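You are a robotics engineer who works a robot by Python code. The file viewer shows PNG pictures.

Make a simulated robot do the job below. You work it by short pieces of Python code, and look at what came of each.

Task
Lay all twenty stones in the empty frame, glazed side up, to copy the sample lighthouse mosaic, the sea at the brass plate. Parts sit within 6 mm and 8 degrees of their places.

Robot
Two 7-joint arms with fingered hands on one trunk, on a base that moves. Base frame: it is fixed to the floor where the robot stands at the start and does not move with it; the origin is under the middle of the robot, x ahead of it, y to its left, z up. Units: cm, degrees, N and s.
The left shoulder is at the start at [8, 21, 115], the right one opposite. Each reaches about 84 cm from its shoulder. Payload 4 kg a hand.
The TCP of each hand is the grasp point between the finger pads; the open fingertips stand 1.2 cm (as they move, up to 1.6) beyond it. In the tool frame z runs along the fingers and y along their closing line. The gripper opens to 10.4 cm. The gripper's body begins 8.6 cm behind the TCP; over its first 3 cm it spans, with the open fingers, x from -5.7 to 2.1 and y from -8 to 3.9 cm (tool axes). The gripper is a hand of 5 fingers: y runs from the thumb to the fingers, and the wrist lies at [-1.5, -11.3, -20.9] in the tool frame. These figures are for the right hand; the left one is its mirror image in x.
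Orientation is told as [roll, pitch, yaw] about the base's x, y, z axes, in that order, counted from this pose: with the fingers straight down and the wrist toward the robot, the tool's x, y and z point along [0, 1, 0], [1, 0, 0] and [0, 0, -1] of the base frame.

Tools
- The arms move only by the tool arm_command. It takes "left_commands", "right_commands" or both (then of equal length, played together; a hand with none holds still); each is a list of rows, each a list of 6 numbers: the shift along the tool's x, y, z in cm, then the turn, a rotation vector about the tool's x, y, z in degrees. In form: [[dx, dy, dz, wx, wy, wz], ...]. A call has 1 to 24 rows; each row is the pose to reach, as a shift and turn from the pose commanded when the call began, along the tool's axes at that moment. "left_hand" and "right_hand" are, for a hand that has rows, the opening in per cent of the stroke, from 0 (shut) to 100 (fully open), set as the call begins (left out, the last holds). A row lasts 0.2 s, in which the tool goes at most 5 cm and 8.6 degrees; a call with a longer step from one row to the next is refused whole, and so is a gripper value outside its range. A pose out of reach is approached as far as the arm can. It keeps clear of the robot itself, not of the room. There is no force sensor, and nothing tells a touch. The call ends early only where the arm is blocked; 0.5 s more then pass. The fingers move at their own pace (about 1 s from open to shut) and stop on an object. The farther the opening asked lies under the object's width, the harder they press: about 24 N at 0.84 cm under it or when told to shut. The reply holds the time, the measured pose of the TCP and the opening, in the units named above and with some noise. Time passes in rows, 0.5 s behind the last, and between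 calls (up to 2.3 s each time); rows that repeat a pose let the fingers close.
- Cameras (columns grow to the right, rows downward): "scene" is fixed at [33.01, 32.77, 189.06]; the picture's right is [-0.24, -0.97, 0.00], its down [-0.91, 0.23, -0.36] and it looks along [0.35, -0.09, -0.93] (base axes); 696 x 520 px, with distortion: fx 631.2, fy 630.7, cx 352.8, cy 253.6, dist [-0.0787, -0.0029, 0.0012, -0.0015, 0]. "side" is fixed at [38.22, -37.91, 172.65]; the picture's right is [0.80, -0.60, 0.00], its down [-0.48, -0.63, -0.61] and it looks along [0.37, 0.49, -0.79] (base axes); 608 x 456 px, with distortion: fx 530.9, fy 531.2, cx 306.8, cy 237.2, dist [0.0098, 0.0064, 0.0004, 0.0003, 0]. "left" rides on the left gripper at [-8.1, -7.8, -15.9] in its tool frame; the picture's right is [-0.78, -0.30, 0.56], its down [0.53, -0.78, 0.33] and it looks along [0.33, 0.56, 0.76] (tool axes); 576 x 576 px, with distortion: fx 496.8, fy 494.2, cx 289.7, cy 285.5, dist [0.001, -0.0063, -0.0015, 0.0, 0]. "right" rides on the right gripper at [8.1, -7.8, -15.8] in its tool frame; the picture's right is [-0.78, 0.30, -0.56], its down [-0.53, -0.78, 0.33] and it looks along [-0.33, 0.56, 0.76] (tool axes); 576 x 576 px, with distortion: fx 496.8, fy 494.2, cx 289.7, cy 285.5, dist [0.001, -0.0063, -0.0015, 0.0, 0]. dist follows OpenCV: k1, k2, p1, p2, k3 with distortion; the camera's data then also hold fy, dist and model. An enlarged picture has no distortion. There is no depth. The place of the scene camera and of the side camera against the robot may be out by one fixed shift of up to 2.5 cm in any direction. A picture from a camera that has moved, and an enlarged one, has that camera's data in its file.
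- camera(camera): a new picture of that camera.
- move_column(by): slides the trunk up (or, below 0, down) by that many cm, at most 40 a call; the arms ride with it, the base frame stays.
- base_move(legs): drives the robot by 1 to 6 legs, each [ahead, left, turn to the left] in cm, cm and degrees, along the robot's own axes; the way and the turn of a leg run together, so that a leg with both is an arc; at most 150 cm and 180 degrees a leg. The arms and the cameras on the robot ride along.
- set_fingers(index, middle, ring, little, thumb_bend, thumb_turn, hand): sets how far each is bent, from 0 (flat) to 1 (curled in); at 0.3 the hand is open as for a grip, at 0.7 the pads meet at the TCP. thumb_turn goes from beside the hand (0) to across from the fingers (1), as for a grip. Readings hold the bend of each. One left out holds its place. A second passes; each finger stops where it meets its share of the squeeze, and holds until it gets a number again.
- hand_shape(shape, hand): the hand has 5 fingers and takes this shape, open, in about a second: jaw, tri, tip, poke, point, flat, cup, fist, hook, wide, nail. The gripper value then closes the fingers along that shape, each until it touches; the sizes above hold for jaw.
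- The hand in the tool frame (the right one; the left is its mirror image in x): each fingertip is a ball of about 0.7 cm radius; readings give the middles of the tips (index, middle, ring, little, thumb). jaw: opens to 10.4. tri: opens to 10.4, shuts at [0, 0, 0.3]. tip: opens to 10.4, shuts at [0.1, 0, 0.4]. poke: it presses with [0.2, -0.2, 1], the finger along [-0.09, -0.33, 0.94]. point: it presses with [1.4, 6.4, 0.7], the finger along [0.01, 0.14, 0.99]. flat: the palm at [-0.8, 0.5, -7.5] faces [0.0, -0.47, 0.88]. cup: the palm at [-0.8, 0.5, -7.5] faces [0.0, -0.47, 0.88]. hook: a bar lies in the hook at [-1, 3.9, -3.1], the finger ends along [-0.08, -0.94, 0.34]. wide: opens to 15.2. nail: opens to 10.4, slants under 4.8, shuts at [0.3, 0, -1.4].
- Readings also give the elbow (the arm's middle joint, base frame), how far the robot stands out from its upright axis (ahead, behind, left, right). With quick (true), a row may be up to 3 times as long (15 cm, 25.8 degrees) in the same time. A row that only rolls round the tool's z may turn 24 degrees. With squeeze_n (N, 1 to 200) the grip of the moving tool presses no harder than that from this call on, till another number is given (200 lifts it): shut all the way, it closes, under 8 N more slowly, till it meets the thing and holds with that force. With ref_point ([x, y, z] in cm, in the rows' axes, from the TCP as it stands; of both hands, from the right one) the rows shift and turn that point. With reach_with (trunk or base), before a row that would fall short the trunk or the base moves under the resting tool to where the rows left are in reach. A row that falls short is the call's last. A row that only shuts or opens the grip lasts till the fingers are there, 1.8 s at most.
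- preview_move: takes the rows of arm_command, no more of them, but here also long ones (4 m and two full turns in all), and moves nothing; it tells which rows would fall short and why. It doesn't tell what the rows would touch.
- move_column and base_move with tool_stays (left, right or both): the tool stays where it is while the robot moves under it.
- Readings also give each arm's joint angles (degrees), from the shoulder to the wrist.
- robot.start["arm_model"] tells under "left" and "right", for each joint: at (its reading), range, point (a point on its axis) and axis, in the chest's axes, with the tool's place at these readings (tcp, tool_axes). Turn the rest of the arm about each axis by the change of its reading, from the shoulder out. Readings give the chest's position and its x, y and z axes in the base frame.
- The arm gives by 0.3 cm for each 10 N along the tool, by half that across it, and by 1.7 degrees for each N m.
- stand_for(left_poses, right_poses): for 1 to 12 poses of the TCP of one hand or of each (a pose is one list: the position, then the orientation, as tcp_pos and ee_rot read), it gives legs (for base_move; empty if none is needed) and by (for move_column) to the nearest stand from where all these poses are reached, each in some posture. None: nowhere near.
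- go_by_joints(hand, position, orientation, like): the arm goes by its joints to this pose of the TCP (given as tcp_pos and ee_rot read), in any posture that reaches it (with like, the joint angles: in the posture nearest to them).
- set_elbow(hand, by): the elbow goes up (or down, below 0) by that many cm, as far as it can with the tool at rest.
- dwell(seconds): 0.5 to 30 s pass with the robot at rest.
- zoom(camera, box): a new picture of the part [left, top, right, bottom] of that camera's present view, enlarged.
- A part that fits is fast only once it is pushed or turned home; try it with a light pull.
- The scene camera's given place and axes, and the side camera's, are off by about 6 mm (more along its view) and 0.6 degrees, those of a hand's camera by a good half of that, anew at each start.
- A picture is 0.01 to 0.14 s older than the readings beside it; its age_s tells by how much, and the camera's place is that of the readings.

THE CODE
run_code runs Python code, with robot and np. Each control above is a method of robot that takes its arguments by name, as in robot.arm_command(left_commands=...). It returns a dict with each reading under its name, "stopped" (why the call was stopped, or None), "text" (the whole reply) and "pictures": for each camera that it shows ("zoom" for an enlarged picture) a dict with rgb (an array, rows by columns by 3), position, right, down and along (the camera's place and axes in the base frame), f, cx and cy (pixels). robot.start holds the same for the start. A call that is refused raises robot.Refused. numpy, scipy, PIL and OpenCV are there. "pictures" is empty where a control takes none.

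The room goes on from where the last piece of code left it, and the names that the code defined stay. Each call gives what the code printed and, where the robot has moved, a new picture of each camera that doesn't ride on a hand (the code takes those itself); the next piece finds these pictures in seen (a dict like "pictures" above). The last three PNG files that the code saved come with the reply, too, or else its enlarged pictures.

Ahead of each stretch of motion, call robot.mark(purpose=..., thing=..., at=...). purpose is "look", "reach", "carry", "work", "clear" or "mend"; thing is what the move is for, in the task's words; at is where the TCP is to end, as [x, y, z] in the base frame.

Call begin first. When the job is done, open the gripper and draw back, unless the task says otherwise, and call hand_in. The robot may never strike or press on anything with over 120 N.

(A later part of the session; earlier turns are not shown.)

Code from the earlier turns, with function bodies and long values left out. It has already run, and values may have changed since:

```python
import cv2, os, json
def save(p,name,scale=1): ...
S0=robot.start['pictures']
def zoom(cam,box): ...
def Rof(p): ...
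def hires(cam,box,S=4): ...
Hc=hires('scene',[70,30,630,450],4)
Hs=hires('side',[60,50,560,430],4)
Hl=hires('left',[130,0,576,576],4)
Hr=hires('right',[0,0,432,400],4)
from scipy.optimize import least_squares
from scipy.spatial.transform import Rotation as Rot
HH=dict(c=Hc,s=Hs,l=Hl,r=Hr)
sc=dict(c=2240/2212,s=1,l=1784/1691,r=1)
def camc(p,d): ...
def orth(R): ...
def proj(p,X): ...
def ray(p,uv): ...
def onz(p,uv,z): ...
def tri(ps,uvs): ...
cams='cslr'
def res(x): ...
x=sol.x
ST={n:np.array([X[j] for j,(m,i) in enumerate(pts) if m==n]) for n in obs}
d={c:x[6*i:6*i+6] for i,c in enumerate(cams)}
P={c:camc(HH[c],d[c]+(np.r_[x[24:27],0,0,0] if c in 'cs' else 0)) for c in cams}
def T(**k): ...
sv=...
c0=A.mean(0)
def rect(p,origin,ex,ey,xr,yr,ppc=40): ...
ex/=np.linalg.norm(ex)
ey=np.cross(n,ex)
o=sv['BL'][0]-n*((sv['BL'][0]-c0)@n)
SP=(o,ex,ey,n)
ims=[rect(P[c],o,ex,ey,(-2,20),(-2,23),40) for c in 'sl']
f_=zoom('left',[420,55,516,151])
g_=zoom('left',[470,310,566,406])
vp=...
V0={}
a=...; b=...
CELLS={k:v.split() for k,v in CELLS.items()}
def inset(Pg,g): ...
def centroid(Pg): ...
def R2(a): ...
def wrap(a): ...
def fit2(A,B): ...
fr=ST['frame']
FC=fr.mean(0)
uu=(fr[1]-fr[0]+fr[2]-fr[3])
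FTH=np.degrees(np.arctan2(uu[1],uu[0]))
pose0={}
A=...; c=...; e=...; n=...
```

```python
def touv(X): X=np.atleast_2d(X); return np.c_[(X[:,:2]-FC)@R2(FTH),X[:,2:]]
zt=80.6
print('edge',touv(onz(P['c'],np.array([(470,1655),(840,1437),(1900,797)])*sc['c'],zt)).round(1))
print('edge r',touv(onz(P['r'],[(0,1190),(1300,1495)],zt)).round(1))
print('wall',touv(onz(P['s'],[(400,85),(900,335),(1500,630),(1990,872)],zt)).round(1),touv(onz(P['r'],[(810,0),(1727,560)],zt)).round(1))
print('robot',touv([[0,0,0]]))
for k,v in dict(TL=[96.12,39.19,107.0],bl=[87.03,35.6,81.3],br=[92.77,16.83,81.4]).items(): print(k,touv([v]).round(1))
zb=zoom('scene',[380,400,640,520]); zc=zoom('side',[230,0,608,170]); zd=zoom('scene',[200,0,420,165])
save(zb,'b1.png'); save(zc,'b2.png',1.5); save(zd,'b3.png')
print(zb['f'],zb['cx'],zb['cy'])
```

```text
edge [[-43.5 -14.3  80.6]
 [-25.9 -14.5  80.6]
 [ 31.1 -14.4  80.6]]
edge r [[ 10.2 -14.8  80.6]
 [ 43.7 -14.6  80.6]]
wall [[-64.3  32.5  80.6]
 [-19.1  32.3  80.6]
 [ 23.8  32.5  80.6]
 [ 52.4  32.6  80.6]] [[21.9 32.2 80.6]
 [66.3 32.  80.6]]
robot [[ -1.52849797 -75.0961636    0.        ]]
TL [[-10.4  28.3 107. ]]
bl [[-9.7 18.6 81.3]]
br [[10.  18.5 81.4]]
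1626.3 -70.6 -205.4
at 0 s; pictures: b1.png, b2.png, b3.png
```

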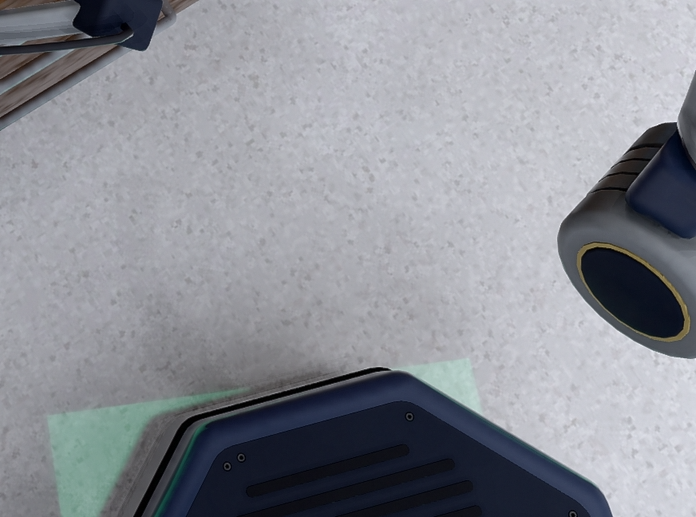

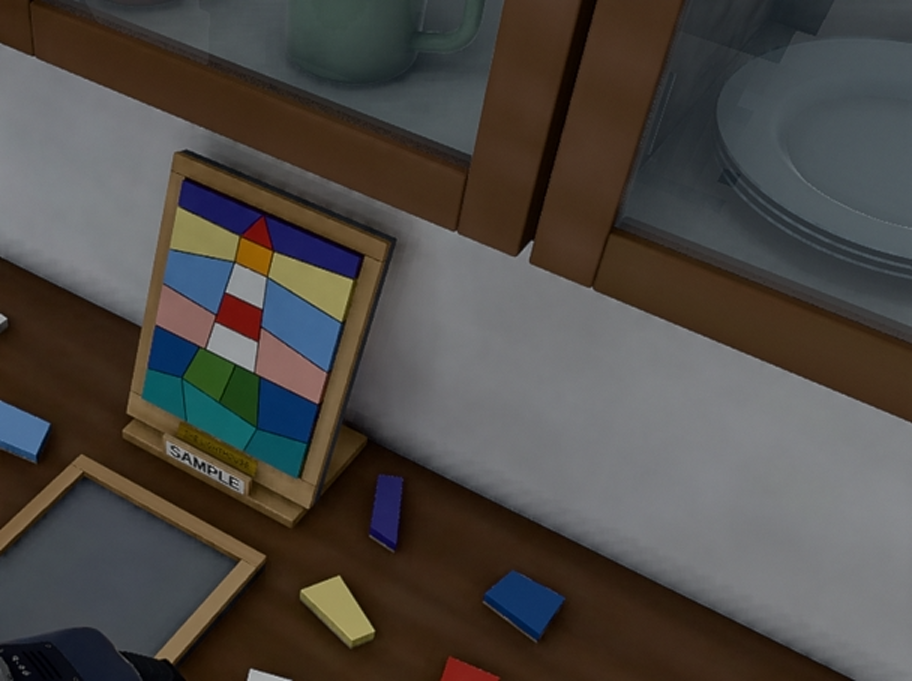

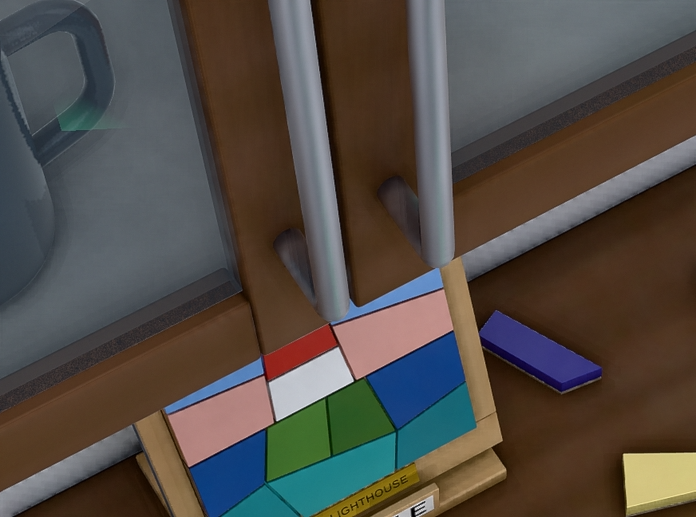

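```python
def plane_from(p,uv):
    d=ray(p,uv); nn=np.cross(d[0],d[1]); nn/=np.linalg.norm(nn); return nn,nn@p['position']
n1,d1=plane_from(P['c'],np.array([(0,755),(668,411)])*sc['c']); n2,d2=plane_from(P['s'],[(990,0),(1435,183)])
U3=np.r_[R2(FTH)[:,0],0]; V3=np.r_[R2(FTH)[:,1],0]
for u in(-10,10):
    X=np.linalg.solve([n1,n2,U3],[d1,d2,u+U3[:2]@FC]); print('cab edge',touv(X).round(1))
zb2=camc(zb,d['c']+np.r_[x[24:27],0,0,0])
for zz in (5,15,25): print(zz,onz(zb2,[(185,417),(388,368),(600,490)],zz).round(1).tolist())
print('candle',touv(onz(P['s'],[(340,205)],zt+0.5)).round(1))
AM=robot.start['arm_model']
def rotm(ax,deg): return Rot.from_rotvec(np.asarray(ax)/np.linalg.norm(ax)*np.radians(deg)).as_matrix()
def rod(a,th):
    K=np.array([[0,-a[2],a[1]],[a[2],0,-a[0]],[-a[1],a[0],0]]); return np.eye(3)+np.sin(th)*K+(1-np.cos(th))*K@K
AMx={h:dict(at=np.array(m['at']),rng=np.array(m['range']),pt=np.array(m['point']),ax=np.array(m['axis'])/np.linalg.norm(m['axis'],axis=1)[:,None],tcp=np.array(m['tcp']),R=orth(np.array(m['tool_axes']).T)) for h,m in AM.items()}
def fk(h,q):
    m=AMx[h]; R=np.eye(3); t=np.zeros(3); pts=[];axs=[]
    for i in range(7):
        pts.append(R@m['pt'][i]+t); axs.append(R@m['ax'][i])
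        Ri=rod(m['ax'][i],np.radians(q[i]-m['at'][i])); ti=m['pt'][i]-Ri@m['pt'][i]
        t=R@ti+t; R=R@Ri
    return R@m['tcp']+t,R@m['R'],np.array(pts),np.array(axs)
for h in AMx:
    p,R,pts_,axs=fk(h,np.zeros(7)); print(h,p.round(1),pts_.round(1).tolist(),axs.round(2).tolist())
Rb=np.array([[0,1,0],[1,0,0],[0,0,-1.]]).T
def Rrpy(rpy): return Rot.from_euler('xyz',rpy,degrees=True).as_matrix()@Rb
def rpyof(R): return Rot.from_matrix(R@Rb.T).as_euler('xyz',degrees=True)
```

```text
cab edge [[-10.    2.7 130.8]]
cab edge [[ 10.    2.6 131. ]]
5 [[25.3, 8.2, 5.0], [24.8, -14.2, 5.0], [8.1, -31.5, 5.0]]
15 [[25.7, 9.6, 15.0], [25.2, -11.6, 15.0], [9.5, -28.0, 15.0]]
25 [[26.1, 10.9, 25.0], [25.6, -9.1, 25.0], [10.8, -24.5, 25.0]]
candle [[-57.2  20.1  81.1]]
left [  4.4  19.4 -83.5] [[7.6, 20.8, 7.1], [7.7, 20.9, 0.1], [7.7, 20.9, -8.9], [5.8, 20.9, -29.9], [7.8, 20.9, -39.5], [7.9, 20.9, -59.9], [7.9, 20.9, -66.9]] [[-0.0, -0.0, 1.0], [-0.0, -1.0, -0.0], [-0.0, -0.0, 1.0], [-0.0, -1.0, -0.0], [-0.0, -0.0, 1.0], [-0.0, -1.0, -0.0], [-0.0, -0.0, 1.0]]
right [  4.4 -19.5 -83.5] [[7.6, -21.2, 7.0], [7.7, -21.1, 0.0], [7.7, -21.1, -9.0], [5.8, -21.1, -30.0], [7.8, -21.1, -39.6], [7.8, -21.1, -60.0], [7.9, -21.1, -67.0]] [[0.0, 0.0, -1.0], [-0.0, -1.0, -0.0], [0.0, 0.0, -1.0], [-0.0, -1.0, -0.0], [0.0, 0.0, -1.0], [-0.0, -1.0, -0.0], [0.0, 0.0, -1.0]]
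at 0 s; pictures: none, as the robot has not moved
```

```python
from scipy.ndimage import map_coordinates, gaussian_filter1d
def profile(p,a,b,rng,step=0.5):
    """mean colour profile across image segment a-b; normal = right-hand normal"""
    t=(b-a); L=np.linalg.norm(t); t=t/L; nn=np.array([t[1],-t[0]])
    s=np.arange(-rng,rng+1e-6,step); k=np.linspace(0,1,max(3,min(24,int(L))))
    G=a+(b-a)*k[:,None,None]+s[None,:,None]*nn
    H,W=p['rgb'].shape[:2]
    if G[...,0].min()<1 or G[...,1].min()<1 or G[...,0].max()>W-2 or G[...,1].max()>H-2: return None
    pr=cv2.remap(p['rgb'],G[...,0].astype(np.float32),G[...,1].astype(np.float32),cv2.INTER_LINEAR).astype(float)
    if (pr.sum(2)==0).mean()>0.02: return None
    return s,pr.mean(0),nn
def chroma(c): c=np.asarray(c,float)+4; return c/c.sum(-1,keepdims=True)
def find_edge(p,A,B,k0,k1,rng,inside=None,col=None,mode='step',gmin=2.0,ctol=0.07):
    a,b=proj(p,[A+(B-A)*k0,A+(B-A)*k1]); 
    if np.linalg.norm(b-a)<2: return None
    o=profile(p,a,b,rng+5)
    if o is None: return None
    s,pr,nn=o; mid=(a+b)/2
    if inside is not None and (proj(p,inside)[0]-mid)@nn>0: s=s; pr=pr[::-1]; nn=-nn   # nn points outward
    if mode=='dark':
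        g=gaussian_filter1d(np.log(pr.sum(1)+10),3,order=2)*400
    else:
        g=np.linalg.norm(gaussian_filter1d(pr,1.6,axis=0,order=1),axis=1)*2
    ok=(np.abs(s)<=rng); ok[1:-1]&=(g[1:-1]>=g[:-2])&(g[1:-1]>=g[2:]); ok&=g>gmin
    if col is not None:
        ci=np.roll(chroma(pr),7,0); ok&=np.linalg.norm(ci-chroma(col),axis=1)<ctol
    if not ok.any(): return None
    i=np.argmax(np.where(ok,g*(1-0.3*(s/rng)**2),0)); den=g[i-1]-2*g[i]+g[i+1]
    ds=0.5*(g[i-1]-g[i+1])/den*0.5 if den<0 else 0
    return mid+nn*(s[i]+ds),g[i]
def line_res(p,A,B,uv):
    a=proj(p,A);b=proj(p,B);t=b-a;t/=np.linalg.norm(t,axis=1)[:,None]
    return (uv-a)[:,0]*t[:,1]-(uv-a)[:,1]*t[:,0]
VN=list(V0); SN=list(CELLS)
class M: pass
def pattern(pv,W,H):
    V={}
    for i,k in enumerate(VN):
        v=pv[2*i:2*i+2].copy(); a,b=vp[k]
        if a==77:v[0]=-W/2
        if a==787:v[0]=W/2
        if b==55:v[1]=H/2
        if b==919:v[1]=-H/2
        V[k]=v
    return V
def prism(Pg,pose,z0,th=1.2,tb=0.2):
    Q=Pg@R2(pose[2]).T+pose[:2]; k=len(Q)
    return np.vstack([np.c_[Q,np.full(k,z0+th)],np.c_[Q,np.full(k,z0+tb)]])
def sil_edges(Xs,campos):
    """edges of the glazed prism's outline: (i,j,kind)"""
    k=len(Xs)//2; up=Xs[0]-Xs[k]; E=[]; vis=[]
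    for i in range(k):
        j=(i+1)%k; nn=np.cross(Xs[j]-Xs[i],up); nn/=np.linalg.norm(nn); w=campos-Xs[i]; vis.append(nn@w/np.linalg.norm(w))
    for i in range(k):
        j=(i+1)%k
        if vis[i]<-0.01: E.append((i,j,'top'))
        elif vis[i]>0.08: E.append((k+i,k+j,'bot'))
    return E
def frame_pts(f,fp):
    Wi,Hi,ws,wt,wb,zf,zr=f
    o=np.array([[-Wi/2-ws,-Hi/2-wb],[Wi/2+ws,-Hi/2-wb],[Wi/2+ws,Hi/2+wt],[-Wi/2-ws,Hi/2+wt]]); i=np.array([[-Wi/2,-Hi/2],[Wi/2,-Hi/2],[Wi/2,Hi/2],[-Wi/2,Hi/2]])
    o=o@R2(fp[2]).T+fp[:2]; i=i@R2(fp[2]).T+fp[:2]
    return np.vstack([np.c_[o,[zr]*4],np.c_[o,[zf]*4],np.c_[i,[zr]*4],np.c_[i,[zf]*4]])
def frame_edges(Xf,campos):
    E=[]
    for i in range(4):
        j=(i+1)%4; e=Xf[j]-Xf[i]; nn=np.array([e[1],-e[0],0]); nn/=np.linalg.norm(nn)
        w=campos-Xf[i]; s=nn@w/np.linalg.norm(w)
        if s<-0.02:E.append((i,j))
        elif s>0.1:E.append((4+i,4+j))
        w=campos-Xf[8+i]; s=-nn@w/np.linalg.norm(w)
        if s<-0.02:E.append((8+i,8+j))
        elif s>0.05:E.append((12+i,12+j))
    return E
# sample inner lines
cnt={}
for c,vs in CELLS.items():
    for a,b in zip(vs,vs[1:]+vs[:1]):
        pa,pb=vp[a],vp[b]
        if (pa[0]==pb[0] and pa[0] in(77,787)) or (pa[1]==pb[1] and pa[1] in(55,919)): continue
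        cnt[(a,b)]=c
SL=list({tuple(sorted(k)) for k in cnt})
o_,ex_,ey_,n_=SP; SR0=np.array([ex_,ey_,n_]).T; So0=o_+ex_*(432-80)/40+ey_*(920-487)/40
def unpack(y):
    m=M(); m.d={c:y[6*i:6*i+6] for i,c in enumerate(cams)}; m.sh=y[24:27]
    m.P={c:camc(HH[c],m.d[c]+(np.r_[m.sh,0,0,0] if c in 'cs' else 0)) for c in cams}
    m.zt,m.th,m.g,m.W,m.H,m.ss=y[27:33]; m.f=y[33:40]; m.fp=y[40:43]; m.sp=y[43:49]
    m.pose={n:y[49+3*i:52+3*i] for i,n in enumerate(SN)}; m.V=pattern(y[109:],m.W,m.H)
    m.poly={};m.cen={}
    for n in SN:
        A=inset(np.array([m.V[v] for v in CELLS[n]]),m.g/2); m.cen[n]=centroid(A); m.poly[n]=A-m.cen[n]
    Rs=Rot.from_rotvec(np.radians(m.sp[3:])).as_matrix()@SR0
    Vs=np.array([m.V[k] for k in VN]); Vs=np.vstack([Vs,inset(Vs[:4],m.g/2)])*m.ss
    m.X={'sample':np.c_[Vs,np.zeros(len(Vs))]@Rs.T+So0+m.sp[:3],'frame':frame_pts(m.f,m.fp)}
    for n in SN: m.X[n]=prism(m.poly[n],m.pose[n],m.zt,m.th)
    return m
fc0=FC+R2(FTH)@np.array([0,0.5])
y=np.r_[x[:27],80.57,1.2,0.14,17.89,21.74,1.0, 18.05,22.0,1.5,1.5,2.55,81.55,82.32, fc0,FTH, np.zeros(6),np.concatenate([pose0[n] for n in SN]),np.concatenate([V0[k] for k in VN])]
y00=y.copy()
def stone_col(p,Xs):
    k=len(Xs)//2; c=Xs[:k].mean(0); uv=proj(p,np.vstack([c[None],c+(Xs[:k]-c)*0.5])); H,W=p['rgb'].shape[:2]
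    uv=uv[(uv[:,0]>2)&(uv[:,1]>2)&(uv[:,0]<W-3)&(uv[:,1]<H-3)].astype(int)
    return np.median(p['rgb'][uv[:,1],uv[:,0]],0) if len(uv) else None
m=unpack(y); COL={n:stone_col(m.P['s'],m.X[n]) for n in SN}; print({k:v.tolist() for k,v in COL.items()})
def collect(m,rng):
    OB=[]
    for c in cams:
        p=m.P[c]
        for n in SN:
            if n not in m.X: continue
            Xs=m.X[n]
            for i,j,kind in sil_edges(Xs,p['position']):
                L=np.linalg.norm(Xs[i]-Xs[j]); ns=max(2,int(L/1.2)); ks=np.linspace(0.1,0.9,ns+1)
                for a,b in zip(ks,ks[1:]):
                    if kind=='bot' and n[:3] in('whi',): continue
                    e=find_edge(p,Xs[i],Xs[j],a,b,rng if kind=='top' else min(rng,2.5),Xs.mean(0),COL[n],ctol=0.11)
                    if e: OB.append((c,n,i,j,e[0],1.0 if kind=='top' else 0.4))
        Xs=m.X['frame']
        for i,j in frame_edges(Xs,p['position']):
            ks=np.linspace(0.03,0.97,13)
            for a,b in zip(ks,ks[1:]):
                e=find_edge(p,Xs[i],Xs[j],a,b,rng*1.3,gmin=5)
                if e: OB.append((c,'frame',i,j,e[0],0.8))
        if c!='r':
            Xs=m.X['sample']
            for va,vb in SL:
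                i,j=VN.index(va),VN.index(vb)
                for a,b in((0.12,0.37),(0.37,0.63),(0.63,0.88)):
                    e=find_edge(p,Xs[i],Xs[j],a,b,rng*0.8,mode='dark',gmin=1.0)
                    if e and not(c=='c' and min(vp[va][1],vp[vb][1])<480): OB.append((c,'sample',i,j,e[0],0.7))
            k=len(VN)
            for i,j in {'s':[(k,k+1),(k+3,k)],'l':[(k,k+1),(k+1,k+2)],'c':[(k,k+1)]}[c]:
                ks=np.linspace(0.03,0.97,9)
                for a,b in zip(ks,ks[1:]):
                    e=find_edge(p,Xs[i],Xs[j],a,b,rng,gmin=4)
                    if e: OB.append((c,'sample',i,j,e[0],0.7))
    return OB
def mkres(OB):
    G={c:[o for o in OB if o[0]==c] for c in cams}
    UV={c:np.array([o[4] for o in G[c]]) for c in cams}; Wt={c:np.array([o[5] for o in G[c]]) for c in cams}
    names=list(unpack(y).X); off=dict(zip(names,np.cumsum([0]+[len(v) for v in unpack(y).X.values()])))
    I={c:np.array([[off[o[1]]+o[2],off[o[1]]+o[3]] for o in G[c]]) for c in cams}
    def r(yy):
        m=unpack(yy); XX=np.vstack(list(m.X.values())); out=[]
        for c in cams: out.append(line_res(m.P[c],XX[I[c][:,0]],XX[I[c][:,1]],UV[c])*Wt[c]/0.5)
        for c in cams:
            s=1 if c in 'cs' else 0.55
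            out+= [m.d[c][:3]/(0.5*s),m.d[c][3:]/(0.45*s)]
        out+=[m.sh/1.5,(yy[109:]-y00[109:])/0.2,(yy[27:43]-y00[27:43])/1.0]
        return np.concatenate(out)
    return r
for rng in(7,4,2.5):
    OB=collect(unpack(y),rng); r=mkres(OB); sol=least_squares(r,y,loss='cauchy',f_scale=1.5,max_nfev=25,x_scale='jac'); y=sol.x
    print(len(OB),np.median(np.abs(r(y)[:len(OB)]))*0.5,y[24:43].round(3))
m=unpack(y); print(y[:24].reshape(4,6).round(2))
```

```text
{'teaL': [15.0, 93.0, 99.0], 'teaM': [30.0, 111.0, 114.0], 'teaR': [23.0, 94.0, 105.0], 'bluL': [26.0, 57.0, 104.0], 'grnL': [64.0, 104.0, 46.0], 'grnD': [40.0, 77.0, 34.0], 'bluR': [21.0, 55.0, 102.0], 'pnkL': [156.0, 116.0, 107.0], 'pnkR': [163.0, 123.0, 114.0], 'whiB': [178.0, 181.0, 182.0], 'redQ': [142.0, 39.0, 33.0], 'whiS': [152.0, 155.0, 155.0], 'skyL': [83.0, 122.0, 167.0], 'skyR': [80.0, 114.0, 155.0], 'oran': [166.0, 106.0, 10.0], 'yelL': [178.0, 168.0, 106.0], 'yelR': [161.0, 152.0, 97.0], 'purL': [35.0, 34.0, 87.0], 'purR': [45.0, 45.0, 107.0], 'redT': [138.0, 40.0, 35.0]}
1131 0.17277178519686326 [  0.193  -0.342  -0.125  80.559   1.178   0.104  17.863  21.856   0.997
  18.059  22.004   1.54    1.542   2.571  81.653  82.368  72.69   21.017
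 -72.881]
1131 0.1336222502732184 [  0.204  -0.44   -0.424  80.362   1.206   0.115  17.835  21.848   0.996
  17.993  21.946   1.541   1.533   2.551  81.462  82.18   72.442  21.086
 -72.911]
1137 0.12023272127036932 [  0.205  -0.416  -0.477  80.39    1.219   0.116  17.832  21.875   0.995
  17.963  21.914   1.568   1.564   2.559  81.512  82.186  72.447  21.097
 -72.914]
[[-0.31 -0.38  0.4   0.89  0.52  0.17]
 [ 0.35  0.3  -0.97 -0.03 -0.11  0.17]
 [ 0.25  0.03 -0.93  0.17 -0.3   0.01]
 [-0.73 -0.02  0.29  0.15  0.07 -0.17]]
at 0 s; pictures: none, as the robot has not moved
```

```python
def draw(im,p,Xs,E,col=(0,255,0),s=1):
    uv=(proj(p,Xs)+0.5)*s-0.5
    for e in E: cv2.line(im,tuple((uv[e[0]]*16).round().astype(int).tolist()),tuple((uv[e[1]]*16).round().astype(int).tolist()),col,1,cv2.LINE_AA,4)
im=rect(m.P['s'],m.X['sample'][:4].mean(0),*(Rot.from_rotvec(np.radians(m.sp[3:])).as_matrix()@SR0).T[:2],(-10,10),(-12,12),45).copy()
for n in SN:
    Q=m.poly[n]+m.cen[n]; q=np.c_[(Q[:,0]+10)*45,(12-Q[:,1])*45]
    cv2.polylines(im,[(q*16).astype(np.int32)],True,(0,255,0),1,cv2.LINE_AA,4); cv2.putText(im,n,tuple((q.mean(0)-[20,0]).astype(int).tolist()),0,0.6,(255,255,255),1)
save(im,'pat.png')
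for n in SN: print(n,(m.poly[n]+m.cen[n]).round(2).tolist())
FC=m.fp[:2].copy(); FTH=m.fp[2]; HEAD=FTH+90
for n in SN: print(n,touv([np.r_[m.pose[n][:2],0]])[0,:2].round(1),round(wrap(m.pose[n][2]-FTH),1))
# analytic-free IK
def ik(h,p,R,q0,qpref=None,it=60):
    q=np.array(q0,float); lo,hi=AMx[h]['rng'].T
    for k in range(it):
        pp,RR,pts_,axs=fk(h,q); e=np.r_[p-pp,20*Rot.from_matrix(R@RR.T).as_rotvec()]
        if np.abs(e).max()<0.02 and k>3: break
        J=np.vstack([np.cross(axs,pp-pts_).T,20*axs.T])
        w=np.ones(7)
        for _ in range(2):
            Jw=J*w; dq=w*(Jw.T@np.linalg.solve(Jw@Jw.T+1.0*np.eye(6),e))
            bad=((q>=hi-1.01)&(dq>0))|((q<=lo+1.01)&(dq<0))
            if not bad.any(): break
            w[bad]=0
        dq=np.degrees(dq); dq*=min(1,15/max(1e-9,np.abs(dq).max())); q=np.clip(q+dq,lo+1,hi-1)
    return q,np.abs(e).max()
def sweep(h,uv,dist,ch,z=82.2,ub=0):
    p=np.array([uv[1]+dist,-(uv[0]-ub),z-ch]); out=[]
    q0,e=ik(h,p,Rrpy([0,0,0]),AMx[h]['at']); ok={0:e<0.1}
    for sg in(1,-1):
        q=q0
        for a in range(10,200,10):
            q,e=ik(h,p,Rrpy([0,0,sg*a]),q); ok[sg*a]=e<0.1
    return ''.join(('|' if a in(-90,0,90) else '#') if ok[a] else '.' for a in range(-190,200,10))
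for ch in(112,120,128):
    print('chest',ch)
    for n in ['bluR','redQ','whiB','purL','redT']: print(n,sweep('right',touv([np.r_[m.pose[n][:2],0]])[0],49,ch))
    for n in ['bluR','redQ','whiB','purL']: print(' at',n,sweep('right',m.cen[n],49,ch))
```

```text
teaL [[-8.86, -10.88], [-3.56, -10.88], [-5.01, -6.85], [-8.86, -7.64]]
teaM [[-3.43, -10.88], [2.94, -10.88], [3.7, -7.99], [-4.88, -6.85]]
teaR [[3.06, -10.88], [8.86, -10.88], [8.86, -7.03], [3.81, -7.99]]
bluL [[-8.86, -7.53], [-5.02, -6.73], [-3.85, -3.04], [-8.86, -3.07]]
grnL [[-4.89, -6.73], [-0.65, -7.3], [0.14, -3.04], [-3.73, -3.04]]
grnD [[-0.53, -7.32], [3.7, -7.87], [2.73, -3.03], [0.26, -3.04]]
bluR [[3.81, -7.87], [8.86, -6.91], [8.86, -3.03], [2.85, -3.03]]
pnkL [[-8.86, -2.95], [-3.24, -2.93], [-2.84, 0.51], [-8.86, 1.09]]
pnkR [[2.25, -2.93], [8.86, -2.92], [8.86, 0.16], [1.75, 1.41]]
whiB [[-3.13, -2.93], [2.13, -2.93], [1.78, -0.05], [-2.78, -0.06]]
redQ [[-2.77, 0.05], [1.76, 0.07], [1.48, 2.85], [-2.47, 2.84]]
whiS [[-2.46, 2.95], [1.47, 2.97], [1.15, 5.89], [-2.15, 5.87]]
skyL [[-8.86, 1.2], [-2.82, 0.62], [-2.27, 5.86], [-8.86, 4.38]]
skyR [[1.74, 1.53], [8.86, 0.28], [8.86, 4.95], [1.27, 5.88]]
oran [[-2.14, 5.99], [1.14, 6.0], [1.09, 8.32], [-2.13, 8.26]]
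yelL [[-8.86, 4.5], [-2.26, 5.98], [-2.25, 8.26], [-8.86, 8.42]]
yelR [[1.26, 6.0], [8.86, 5.07], [8.86, 8.94], [1.21, 8.33]]
purL [[-8.86, 8.54], [-2.22, 8.38], [-0.67, 10.88], [-8.86, 10.88]]
purR [[1.18, 8.44], [8.86, 9.06], [8.86, 10.88], [-0.46, 10.88]]
redT [[-2.09, 8.38], [1.04, 8.44], [-0.57, 10.83]]
teaL [-18.7  -8.9] 30.8
teaM [-43.4   1.4] -172.0
teaR [-43.5  -9. ] -20.0
bluL [-31.2  11.8] 175.3
grnL [31.2  1.4] -30.1
grnD [-31.3  -8.7] -151.8
bluR [31.3 22.2] 168.6
pnkL [-18.9   1.5] -14.6
pnkR [-31.    1.5] -173.2
whiB [18.8  1.5] -163.2
redQ [31.2 11.9] -173.0
whiS [-31.2  22.2] -7.8
skyL [31.4 -9. ] -15.0
skyR [-18.9  11.8] -165.3
oran [18.8 -8.9] -150.3
yelL [18.5 12. ] -29.2
yelR [-43.2  11.7] -18.2
purL [16.  24.4] -64.0
purR [43.3 -8.9] 10.2
redT [48.7 17.9] -20.3
chest 112
bluR ............#######|####...............
redQ ......####|########|########|..........
whiB ##########|########|########|##########
purL ..............#####|####...............
redT ...........########|##.................
 at bluR .#########|########|########|##########
 at redQ .....#####|########|########|#########.
 at whiB ....######|########|########|##########
 at purL ............#######|########|##........
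chest 120
bluR .............######|###................
redQ .......###|########|########...........
whiB .#########|########|########|##########
purL ...............####|###................
redT ............#######|#..................
 at bluR ..########|########|########|##########
 at redQ .......###|########|########|#######...
 at whiB .....#####|########|########|##########
 at purL .............######|########|#.........
chest 128
bluR ...............####|#..................
redQ .........#|########|######.............
whiB ..########|########|########|########..
purL ...................|...................
redT ..............####.....................
 at bluR ...#######|########|########|##########
 at redQ .........#|########|########|#####.....
 at whiB .......###|########|########|#######...
 at purL ..............#####|########|..........
at 0 s; pictures: pat.png
```

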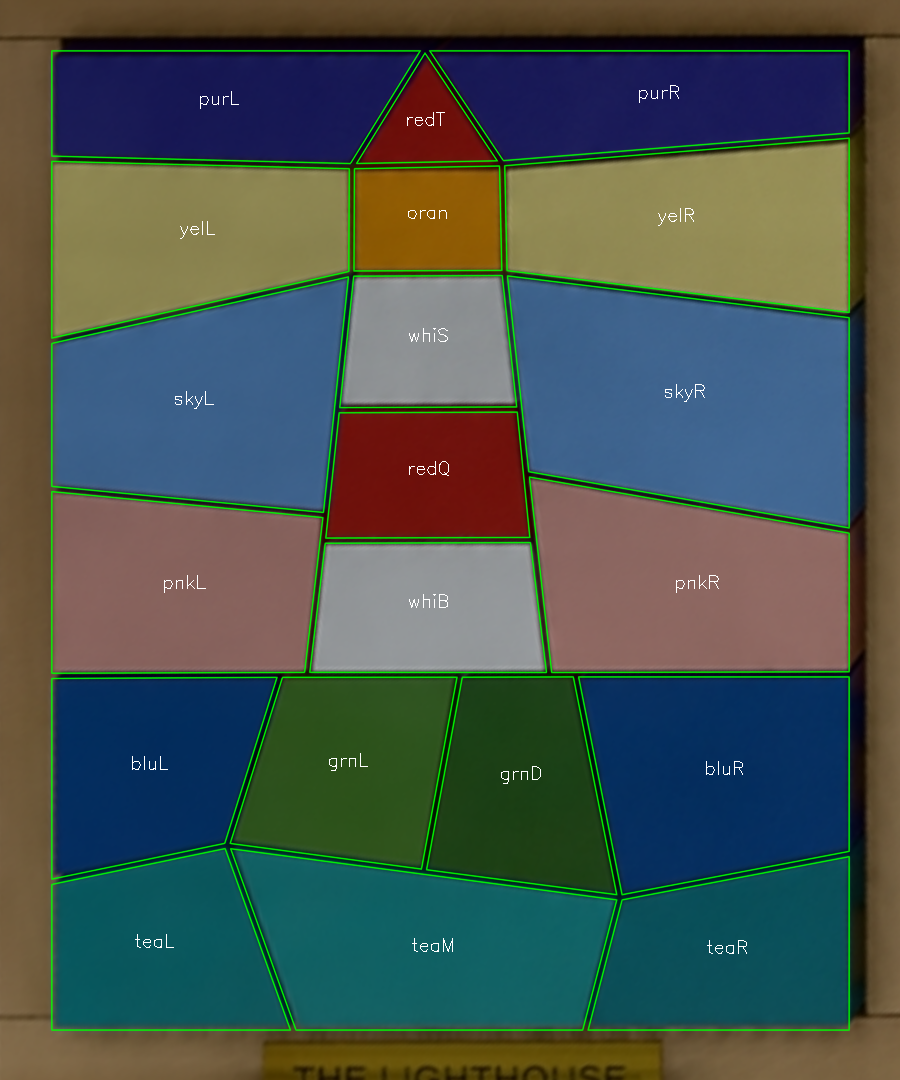

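```python
P=m.P
X,e=T(s=(845,1222),r=(125,1365),c=(1588,1050)); print('handle',touv(X).round(1),e)
a=zoom('right',[300,376,500,576]); b=zoom('scene',[596,140,696,260])
save(a,'b1.png'); save(b,'b2.png')
rp=S0['right']
for zz in(0,3): print(touv(onz(rp,[(380,472),(470,468),(485,495)],zz)).round(1).tolist())
sp_=S0['scene']; print(touv(onz(sp_,[(670,220),(695,197)],0)).round(1).tolist())
```

```text
handle [[ 13.8 -16.2  73.5]] [3.5 6.4 2.5]
[[127.6, -13.4, 0.0], [172.5, -7.7, -0.0], [179.6, -16.4, 0.0]]
[[124.8, -13.8, 3.0], [168.6, -8.3, 3.0], [175.5, -16.7, 3.0]]
[[109.9, -15.8, 0.0], [122.6, -13.8, 0.0]]
at 0 s; pictures: b1.png, b2.png
```

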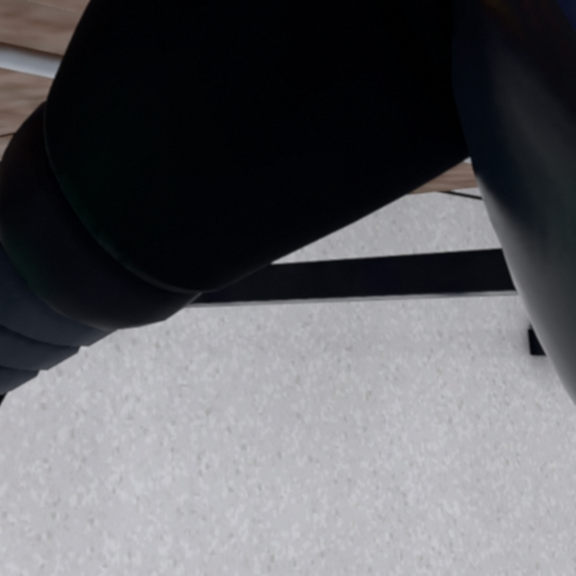

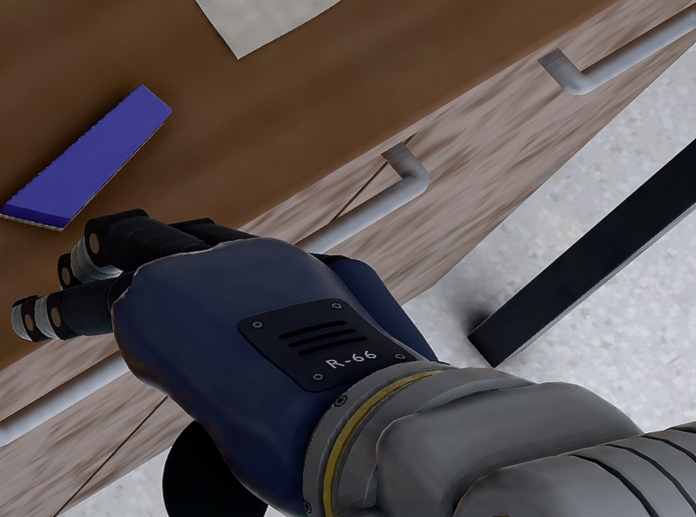

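```python
RD=dict(robot.start); LOG=[]
def upd(r):
    for k,v in r.items():
        if k not in('pictures','text'): RD[k]=v
    LOG.append({k:v for k,v in r.items() if k not in('pictures',)})
    if r.get('stopped'): print('STOPPED:',r['stopped'])
    return r
def meas(h): return np.array(RD[h+'_tcp_pos'],float),Rrpy(RD[h+'_ee_rot'])
def Rz(a): return Rot.from_euler('z',a,degrees=True).as_matrix()
def Rof4(yaw,tx=0,ty=0): return Rz(yaw)@Rb@Rot.from_rotvec(np.radians([tx,ty,0])).as_matrix()
def to6(p,R,yawref):
    e=rpyof(R); yaw=yawref+wrap(e[2]-yawref)
    for _ in range(3):
        rv=np.degrees(Rot.from_matrix((Rz(yaw)@Rb).T@R).as_rotvec()); yaw-=rv[2]
    return np.r_[p,yaw,rv[:2]]
YAW=dict(left=0.,right=0.)
def cur(h):
    c=to6(*meas(h),YAW[h]); YAW[h]=c[3]; return c
def smooth_path(W,rad=3.0):
    """rounded polyline through 6-vectors"""
    W=[np.array(w,float) for w in W]; out=[W[0]]
    for a,b,c in zip(W,W[1:],W[2:]):
        la=np.linalg.norm((b-a)[:3]); lc=np.linalg.norm((c-b)[:3])
        p0=b+(a-b)*min(0.5,rad/max(la,1e-6)); p1=b+(c-b)*min(0.5,rad/max(lc,1e-6))
        for t in np.linspace(0,1,9): out.append((1-t)**2*p0+2*t*(1-t)*b+t*t*p1)
    out.append(W[-1]); D=[]
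    for a,b in zip(out,out[1:]):
        k=max(1,int(max(np.linalg.norm((b-a)[:3])/0.2,abs(b[3]-a[3])/0.5)))
        D+=[a+(b-a)*t for t in np.arange(k)/k]
    return np.array(D+[W[-1]])
def timed(W,vmax=4.3,wmax=8.0,v0=1.5,v1=1.0,acc=1.2,rad=3.0,n=None):
    D=smooth_path(W,rad); dd=np.diff(D,axis=0)
    ds=np.maximum(np.linalg.norm(dd[:,:3],axis=1),np.linalg.norm(dd[:,3:],axis=1)*vmax/wmax)+1e-9
    s=np.r_[0,np.cumsum(ds)]; sm=(s[1:]+s[:-1])/2
    v=np.minimum(vmax,np.minimum(np.sqrt((0.6*v0)**2+2*acc*sm),np.sqrt((0.6*v1)**2+2*acc*(s[-1]-sm))))
    t=np.r_[0,np.cumsum(ds/v)]; k=max(1,int(np.ceil(t[-1]-1e-6)),n or 0)
    tt=np.linspace(0,t[-1],k+1)[1:]
    return np.array([np.interp(tt,t,D[:,i]) for i in range(6)]).T
def rows_from(c0,path):
    R0=Rof4(*c0[3:])
    return [np.r_[R0.T@(w[:3]-c0[:3]),np.degrees(Rot.from_matrix(R0.T@Rof4(*w[3:])).as_rotvec())].round(4).tolist() for w in path]
CMD={}
def play(paths,start,hands={},preview=False,**kw):
    """paths: hand -> array of 6-vectors; start: hand -> 6-vector the rows count from"""
    n=max(len(p) for p in paths.values())
    paths={h:np.vstack([p]+[p[-1:]]*(n-len(p))) for h,p in paths.items()}
    if preview:
        st=max(1,int(np.ceil(n/24))); idx=list(range(n-1,-1,-st))[::-1]
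        return robot.preview_move(**{h+'_commands':rows_from(start[h],p[idx]) for h,p in paths.items()})['text']
    nc=int(np.ceil(n/24)); cuts=np.linspace(0,n,nc+1).round().astype(int); st=dict(start)
    for i,(a,b) in enumerate(zip(cuts,cuts[1:])):
        args={h+'_commands':rows_from(st[h],p[a:b]) for h,p in paths.items()}
        if i==0: args.update({h+'_hand':float(v) for h,v in hands.items()})
        r=upd(robot.arm_command(**args,**kw))
        for h,p in paths.items(): st[h]=p[b-1]; YAW[h]=p[b-1][3]; CMD[h]=p[b-1].copy()
        err=max(np.linalg.norm(meas(h)[0]-st[h][:3]) for h in paths)
        if r.get('stopped') or err>1.0:
            print('short by',err,r['text']); raise RuntimeError('move fell short')
    return r
def W3(u,v,z): return np.r_[FC+R2(FTH)@np.array([u,v]),z]
robot.mark(purpose='reach',thing='first stones',at=[39,-42,96])
for h in('left','right'):
    r=upd(robot.hand_shape(shape='tri',hand=h))
print(r['text'])
st={h:cur(h) for h in YAW}
goal=dict(left=np.array([39,19.7,96,0,0,0.]),right=np.array([39,-42,96,0,0,0.]))
paths={h:timed([st[h],goal[h]]) for h in st}; n=max(map(len,paths.values())); paths={h:timed([st[h],goal[h]],n=n) for h in st}
print(play(paths,st,preview=True))
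```

```text
t: 1.8
left_tcp_pos: [52.87, 31.58, 112.71]
left_ee_rot: [-0.2, 0.2, 0.0]
left_grip_width: 10.19
left_shape: tri
left_bend: [0.31, 0.3, 0.95, 0.96, 0.3, 0.97]
left_fingertips: [[-0.79, 5.9, 0.35], [0.89, 5.84, 0.4], [2.47, -0.8, -5.48], [3.56, -0.88, -6.03], [0.01, -5.96, 0.27]]
left_joint angles: [40.6, 78.5, -26.6, 88.9, 47.0, -115.5, 13.6]
left_elbow: [29.23, 40.5, 107.28]
right_tcp_pos: [54.76, -5.61, 108.66]
right_ee_rot: [-0.1, 0.1, 0.0]
right_grip_width: 10.19
right_shape: tri
right_bend: [0.31, 0.3, 0.92, 0.92, 0.3, 0.97]
right_fingertips: [[0.79, 5.83, 0.34], [-0.82, 5.85, 0.45], [-2.5, -0.75, -5.01], [-3.56, -0.85, -5.5], [-0.01, -5.9, 0.23]]
right_joint angles: [-32.0, 68.7, 14.4, 87.8, -29.8, -115.6, -0.4]
right_elbow: [30.98, -6.09, 102.38]
trunk travel left (down, up): [-52.5, 31.5]
robot x, y, heading: [0.06, 0.13, 0.0]
stands out: [62.4, 27.0, 47.8, 29.8]
chest position: [0.29, 0.14, 114.99]
chest axes: [[1.0, 0.0, -0.0029], [0.0, 1.0, -0.0012], [0.0029, 0.0012, 1.0]]
every row is in reach
left fingertips at the last pose, as now bent (base frame): [[44.8, 18.8, 95.8], [44.9, 20.5, 95.7], [38.3, 22.1, 101.6], [38.2, 23.2, 102.2], [33.0, 19.6, 95.8]]
right fingertips at the last pose, as now bent (base frame): [[44.7, -41.4, 95.7], [44.8, -43.1, 95.6], [38.2, -44.7, 101.0], [38.0, -45.8, 101.6], [33.0, -42.2, 95.8]]
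at 2 s; pictures: scene, side
```

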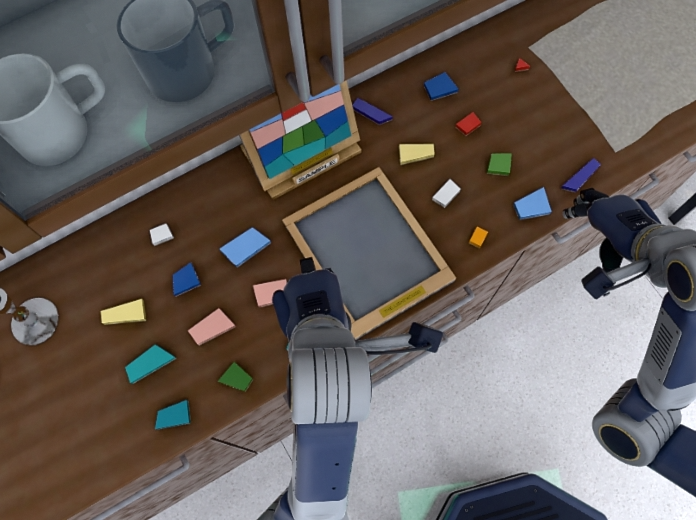

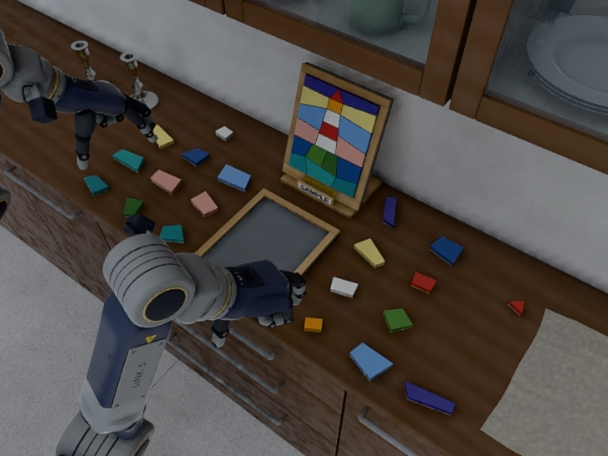

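```python
goal=dict(left=np.array([39,19.7,96,31,0,0.]),right=np.array([39,-42,96,10,0,0.]))
paths={h:timed([st[h],goal[h]]) for h in st}; n=max(map(len,paths.values())); paths={h:timed([st[h],goal[h]],n=n) for h in st}
r=play(paths,st,hands=dict(left=54,right=40)); print(r['text'])
a=robot.camera(camera='left'); b=robot.camera(camera='right'); print(a['text'])
print(a['pictures']['left']['position'],a['pictures']['left']['right'])
save(np.hstack([a['pictures']['left']['rgb'],b['pictures']['right']['rgb']]),'hands.png',1.3)
```

```text
t: 5.5
left_tcp_pos: [38.97, 19.56, 96.06]
left_ee_rot: [0.3, -0.4, 30.9]
left_grip_width: 5.55
left_shape: tri
left_bend: [0.49, 0.48, 0.95, 0.96, 0.49, 1.0]
left_fingertips: [[-0.89, 3.47, 0.39], [0.88, 3.48, 0.38], [2.47, -0.8, -5.48], [3.56, -0.88, -6.03], [-0.07, -3.66, 0.24]]
left_joint angles: [47.5, 80.3, -80.1, 131.4, 51.2, -115.4, 100.4]
left_elbow: [26.66, 44.37, 109.68]
right_tcp_pos: [39.19, -42.17, 95.9]
right_ee_rot: [-0.1, -0.1, 9.8]
right_grip_width: 4.02
right_shape: tri
right_bend: [0.54, 0.54, 0.95, 0.96, 0.55, 1.0]
right_fingertips: [[0.89, 2.84, 0.42], [-0.78, 2.71, 0.43], [-2.49, -0.68, -5.55], [-3.68, -0.84, -6.17], [0.02, -2.85, 0.27]]
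right_joint angles: [-2.6, 84.2, 81.7, 109.0, -50.7, -112.9, -104.9]
right_elbow: [38.12, -17.42, 112.02]
left joints allow a turn about the tool's z of: [260.0, -70.0]
right joints allow a turn about the tool's z of: [250.0, -90.0]
trunk travel left (down, up): [-52.5, 31.5]
robot x, y, heading: [0.06, 0.13, 0.0]
stands out: [45.6, 27.0, 50.9, 49.8]
chest position: [0.36, -0.02, 115.13]
chest axes: [[1.0, 0.0, -0.0025], [0.0, 1.0, 0.0], [0.0025, 0.0, 1.0]]
taken
[ 36.23   8.51 111.98] [ 0.1453 -0.8125 -0.5645]
at 6 s; pictures: scene, side, hands.png
```

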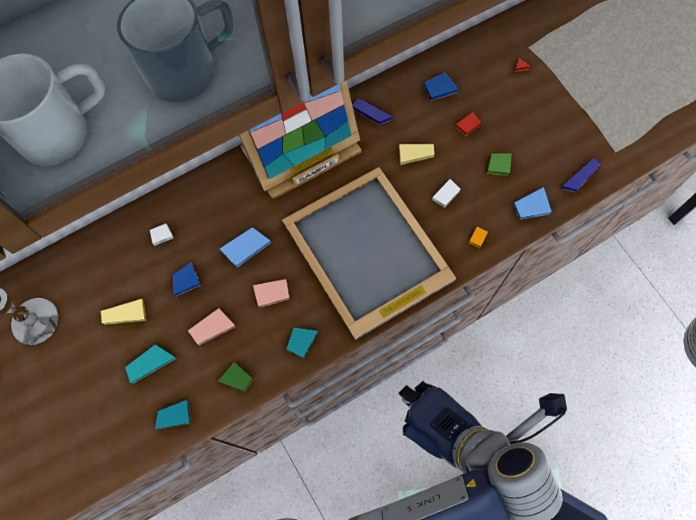

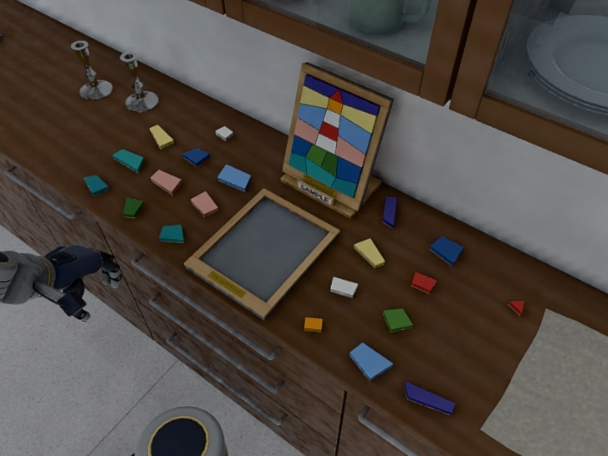

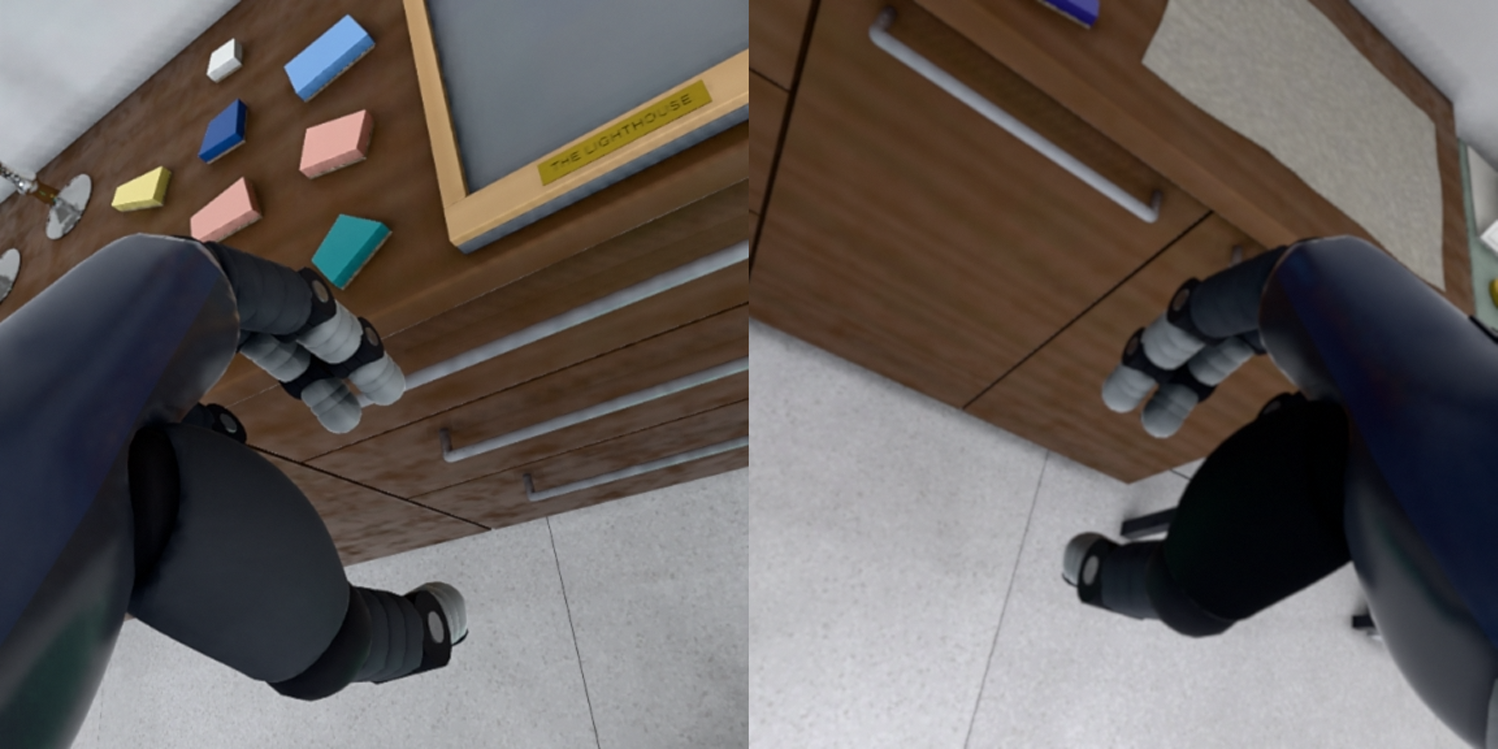

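```python
VIEWS=[]
def addview(cam,p,tag,stand=0,rd=None):
    rd=rd or RD
    VIEWS.append(dict(cam=cam,p=p,tag=tag,stand=stand,rd={k:v for k,v in rd.items() if k!='pictures'},moved=set(globals().get('MOVED',()))))
addview('scene',Hc,'c0',rd=robot.start); addview('side',Hs,'s0',rd=robot.start); addview('left',Hl,'l0',rd=robot.start); addview('right',Hr,'r0',rd=robot.start)
Hc1=hires('scene',[80,45,620,450],5); addview('scene',Hc1,'c1')
Hs1=hires('side',[20,50,540,430],5); addview('side',Hs1,'s1')
Hl1=hires('left',[70,0,576,350],4); addview('left',Hl1,'l1')
Hr1=hires('right',[190,0,334,144],4); addview('right',Hr1,'r1')
a=zoom('left',[200,220,360,380]); b=zoom('left',[260,400,420,560]); c=zoom('scene',[385,370,472,457])
save(np.hstack([a['rgb'],b['rgb']]),'b1.png'); save(c,'b2.png')
for h in('left','right'):
    for p,rd in((robot.start['pictures'][h],robot.start),(robot.camera(camera=h)['pictures'][h],RD)):
        R=Rrpy(rd[h+'_ee_rot']); print(h,(R.T@(p['position']-np.array(rd[h+'_tcp_pos']))).round(3),(Rof(p)@R).round(4).tolist())
```

```text
left [ -8.106  -7.768 -15.968] [[-0.774, -0.2972, 0.5591], [0.5363, -0.7772, 0.3291], [0.3368, 0.5545, 0.7609]]
left [ -7.991  -7.914 -16.018] [[-0.7747, -0.2965, 0.5584], [0.5365, -0.7755, 0.3327], [0.3344, 0.5574, 0.76]]
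right [  8.102  -7.878 -15.81 ] [[-0.7769, 0.2953, -0.5563], [-0.534, -0.777, 0.3333], [-0.3338, 0.5559, 0.7613]]
right [  8.102  -8.026 -15.978] [[-0.7765, 0.2958, -0.5563], [-0.5342, -0.7772, 0.3324], [-0.3341, 0.5553, 0.7617]]
at 6 s; pictures: b1.png, b2.png
```

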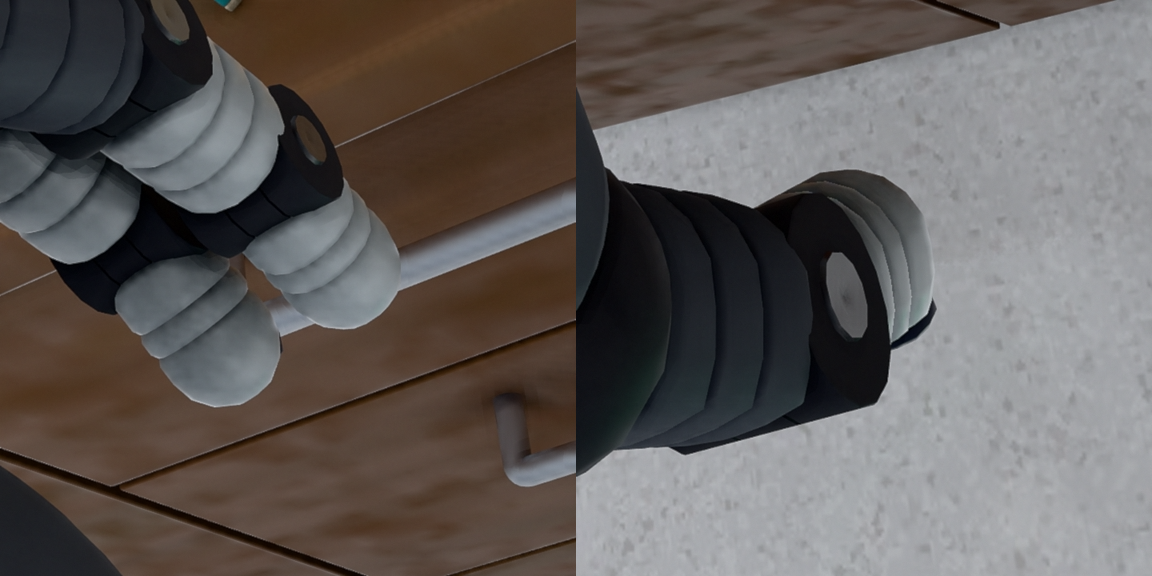

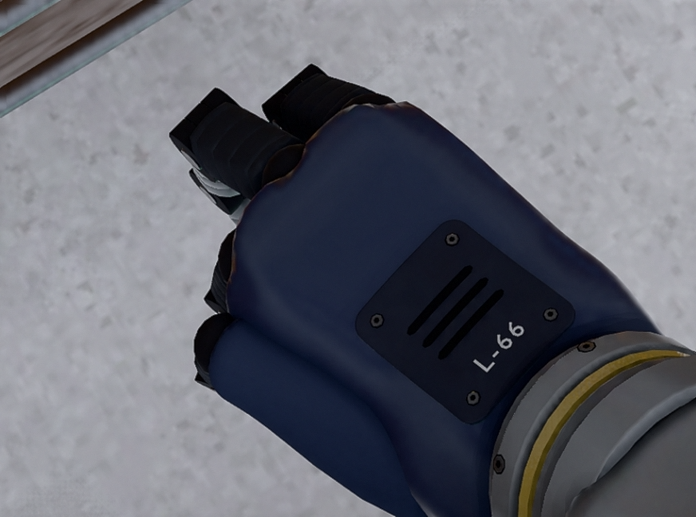

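```python
tgt=W3(1,-48,0)[:2]; b0=np.array(RD['robot x, y, heading']); th=HEAD-b0[2]
v=R2(-th/2-b0[2])@(tgt-b0[:2])/np.sinc(th/2/180); print(tgt,v,th)
robot.mark(purpose='reach',thing='first stones',at=W3(43.3,-8.9,96).round(1).tolist())
r=upd(robot.base_move(legs=[[float(v[0]),float(v[1]),float(th)]])); print(r['text'])
for h in YAW: YAW[h]+=th
a=robot.camera(camera='left'); b=robot.camera(camera='right')
save(np.hstack([a['pictures']['left']['rgb'],b['pictures']['right']['rgb']]),'hands.png',1.3)
for h in('left','right'):
    p=robot.camera(camera=h)['pictures'][h]; R=Rrpy(RD[h+'_ee_rot']); print(h,(R.T@(p['position']-np.array(RD[h+'_tcp_pos']))).round(3),(Rof(p)@R).round(4).tolist())
```

```text
[26.85921704  6.03784607] [27.48121722  1.86802997] 17.086476286963986
t: 8.2
left_tcp_pos: [58.13, 36.33, 96.12]
left_ee_rot: [0.2, -0.4, 48.1]
left_grip_width: 5.55
left_shape: tri
left_bend: [0.49, 0.48, 0.95, 0.96, 0.49, 1.0]
left_fingertips: [[-0.89, 3.47, 0.39], [0.88, 3.48, 0.38], [2.47, -0.8, -5.48], [3.56, -0.88, -6.03], [-0.07, -3.66, 0.24]]
left_joint angles: [47.5, 80.4, -80.1, 131.3, 51.2, -115.4, 100.4]
left_elbow: [38.75, 55.87, 109.74]
right_tcp_pos: [76.47, -22.65, 96.11]
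right_ee_rot: [-0.1, 0.0, 27.1]
right_grip_width: 4.02
right_shape: tri
right_bend: [0.54, 0.54, 0.95, 0.96, 0.55, 1.0]
right_fingertips: [[0.89, 2.84, 0.42], [-0.78, 2.71, 0.43], [-2.49, -0.68, -5.55], [-3.68, -0.84, -6.17], [0.02, -2.85, 0.27]]
right_joint angles: [-2.7, 84.2, 81.7, 109.0, -50.7, -112.9, -104.8]
right_elbow: [68.12, 0.18, 111.78]
trunk travel left (down, up): [-52.7, 31.3]
robot x, y, heading: [26.42, 5.98, 17.2]
stands out: [45.6, 27.0, 51.0, 49.8]
chest position: [27.06, 6.09, 115.16]
chest axes: [[0.9549, 0.2971, -0.0031], [-0.2971, 0.9549, -0.0003], [0.0029, 0.0012, 1.0]]
left [ -8.186  -7.772 -15.763] [[-0.7758, -0.296, 0.5571], [0.5346, -0.7776, 0.331], [0.3353, 0.5547, 0.7616]]
right [  8.024  -7.81  -15.824] [[-0.776, 0.2964, -0.5567], [-0.5348, -0.7773, 0.3315], [-0.3344, 0.555, 0.7617]]
at 8 s; pictures: scene, side, hands.png
```

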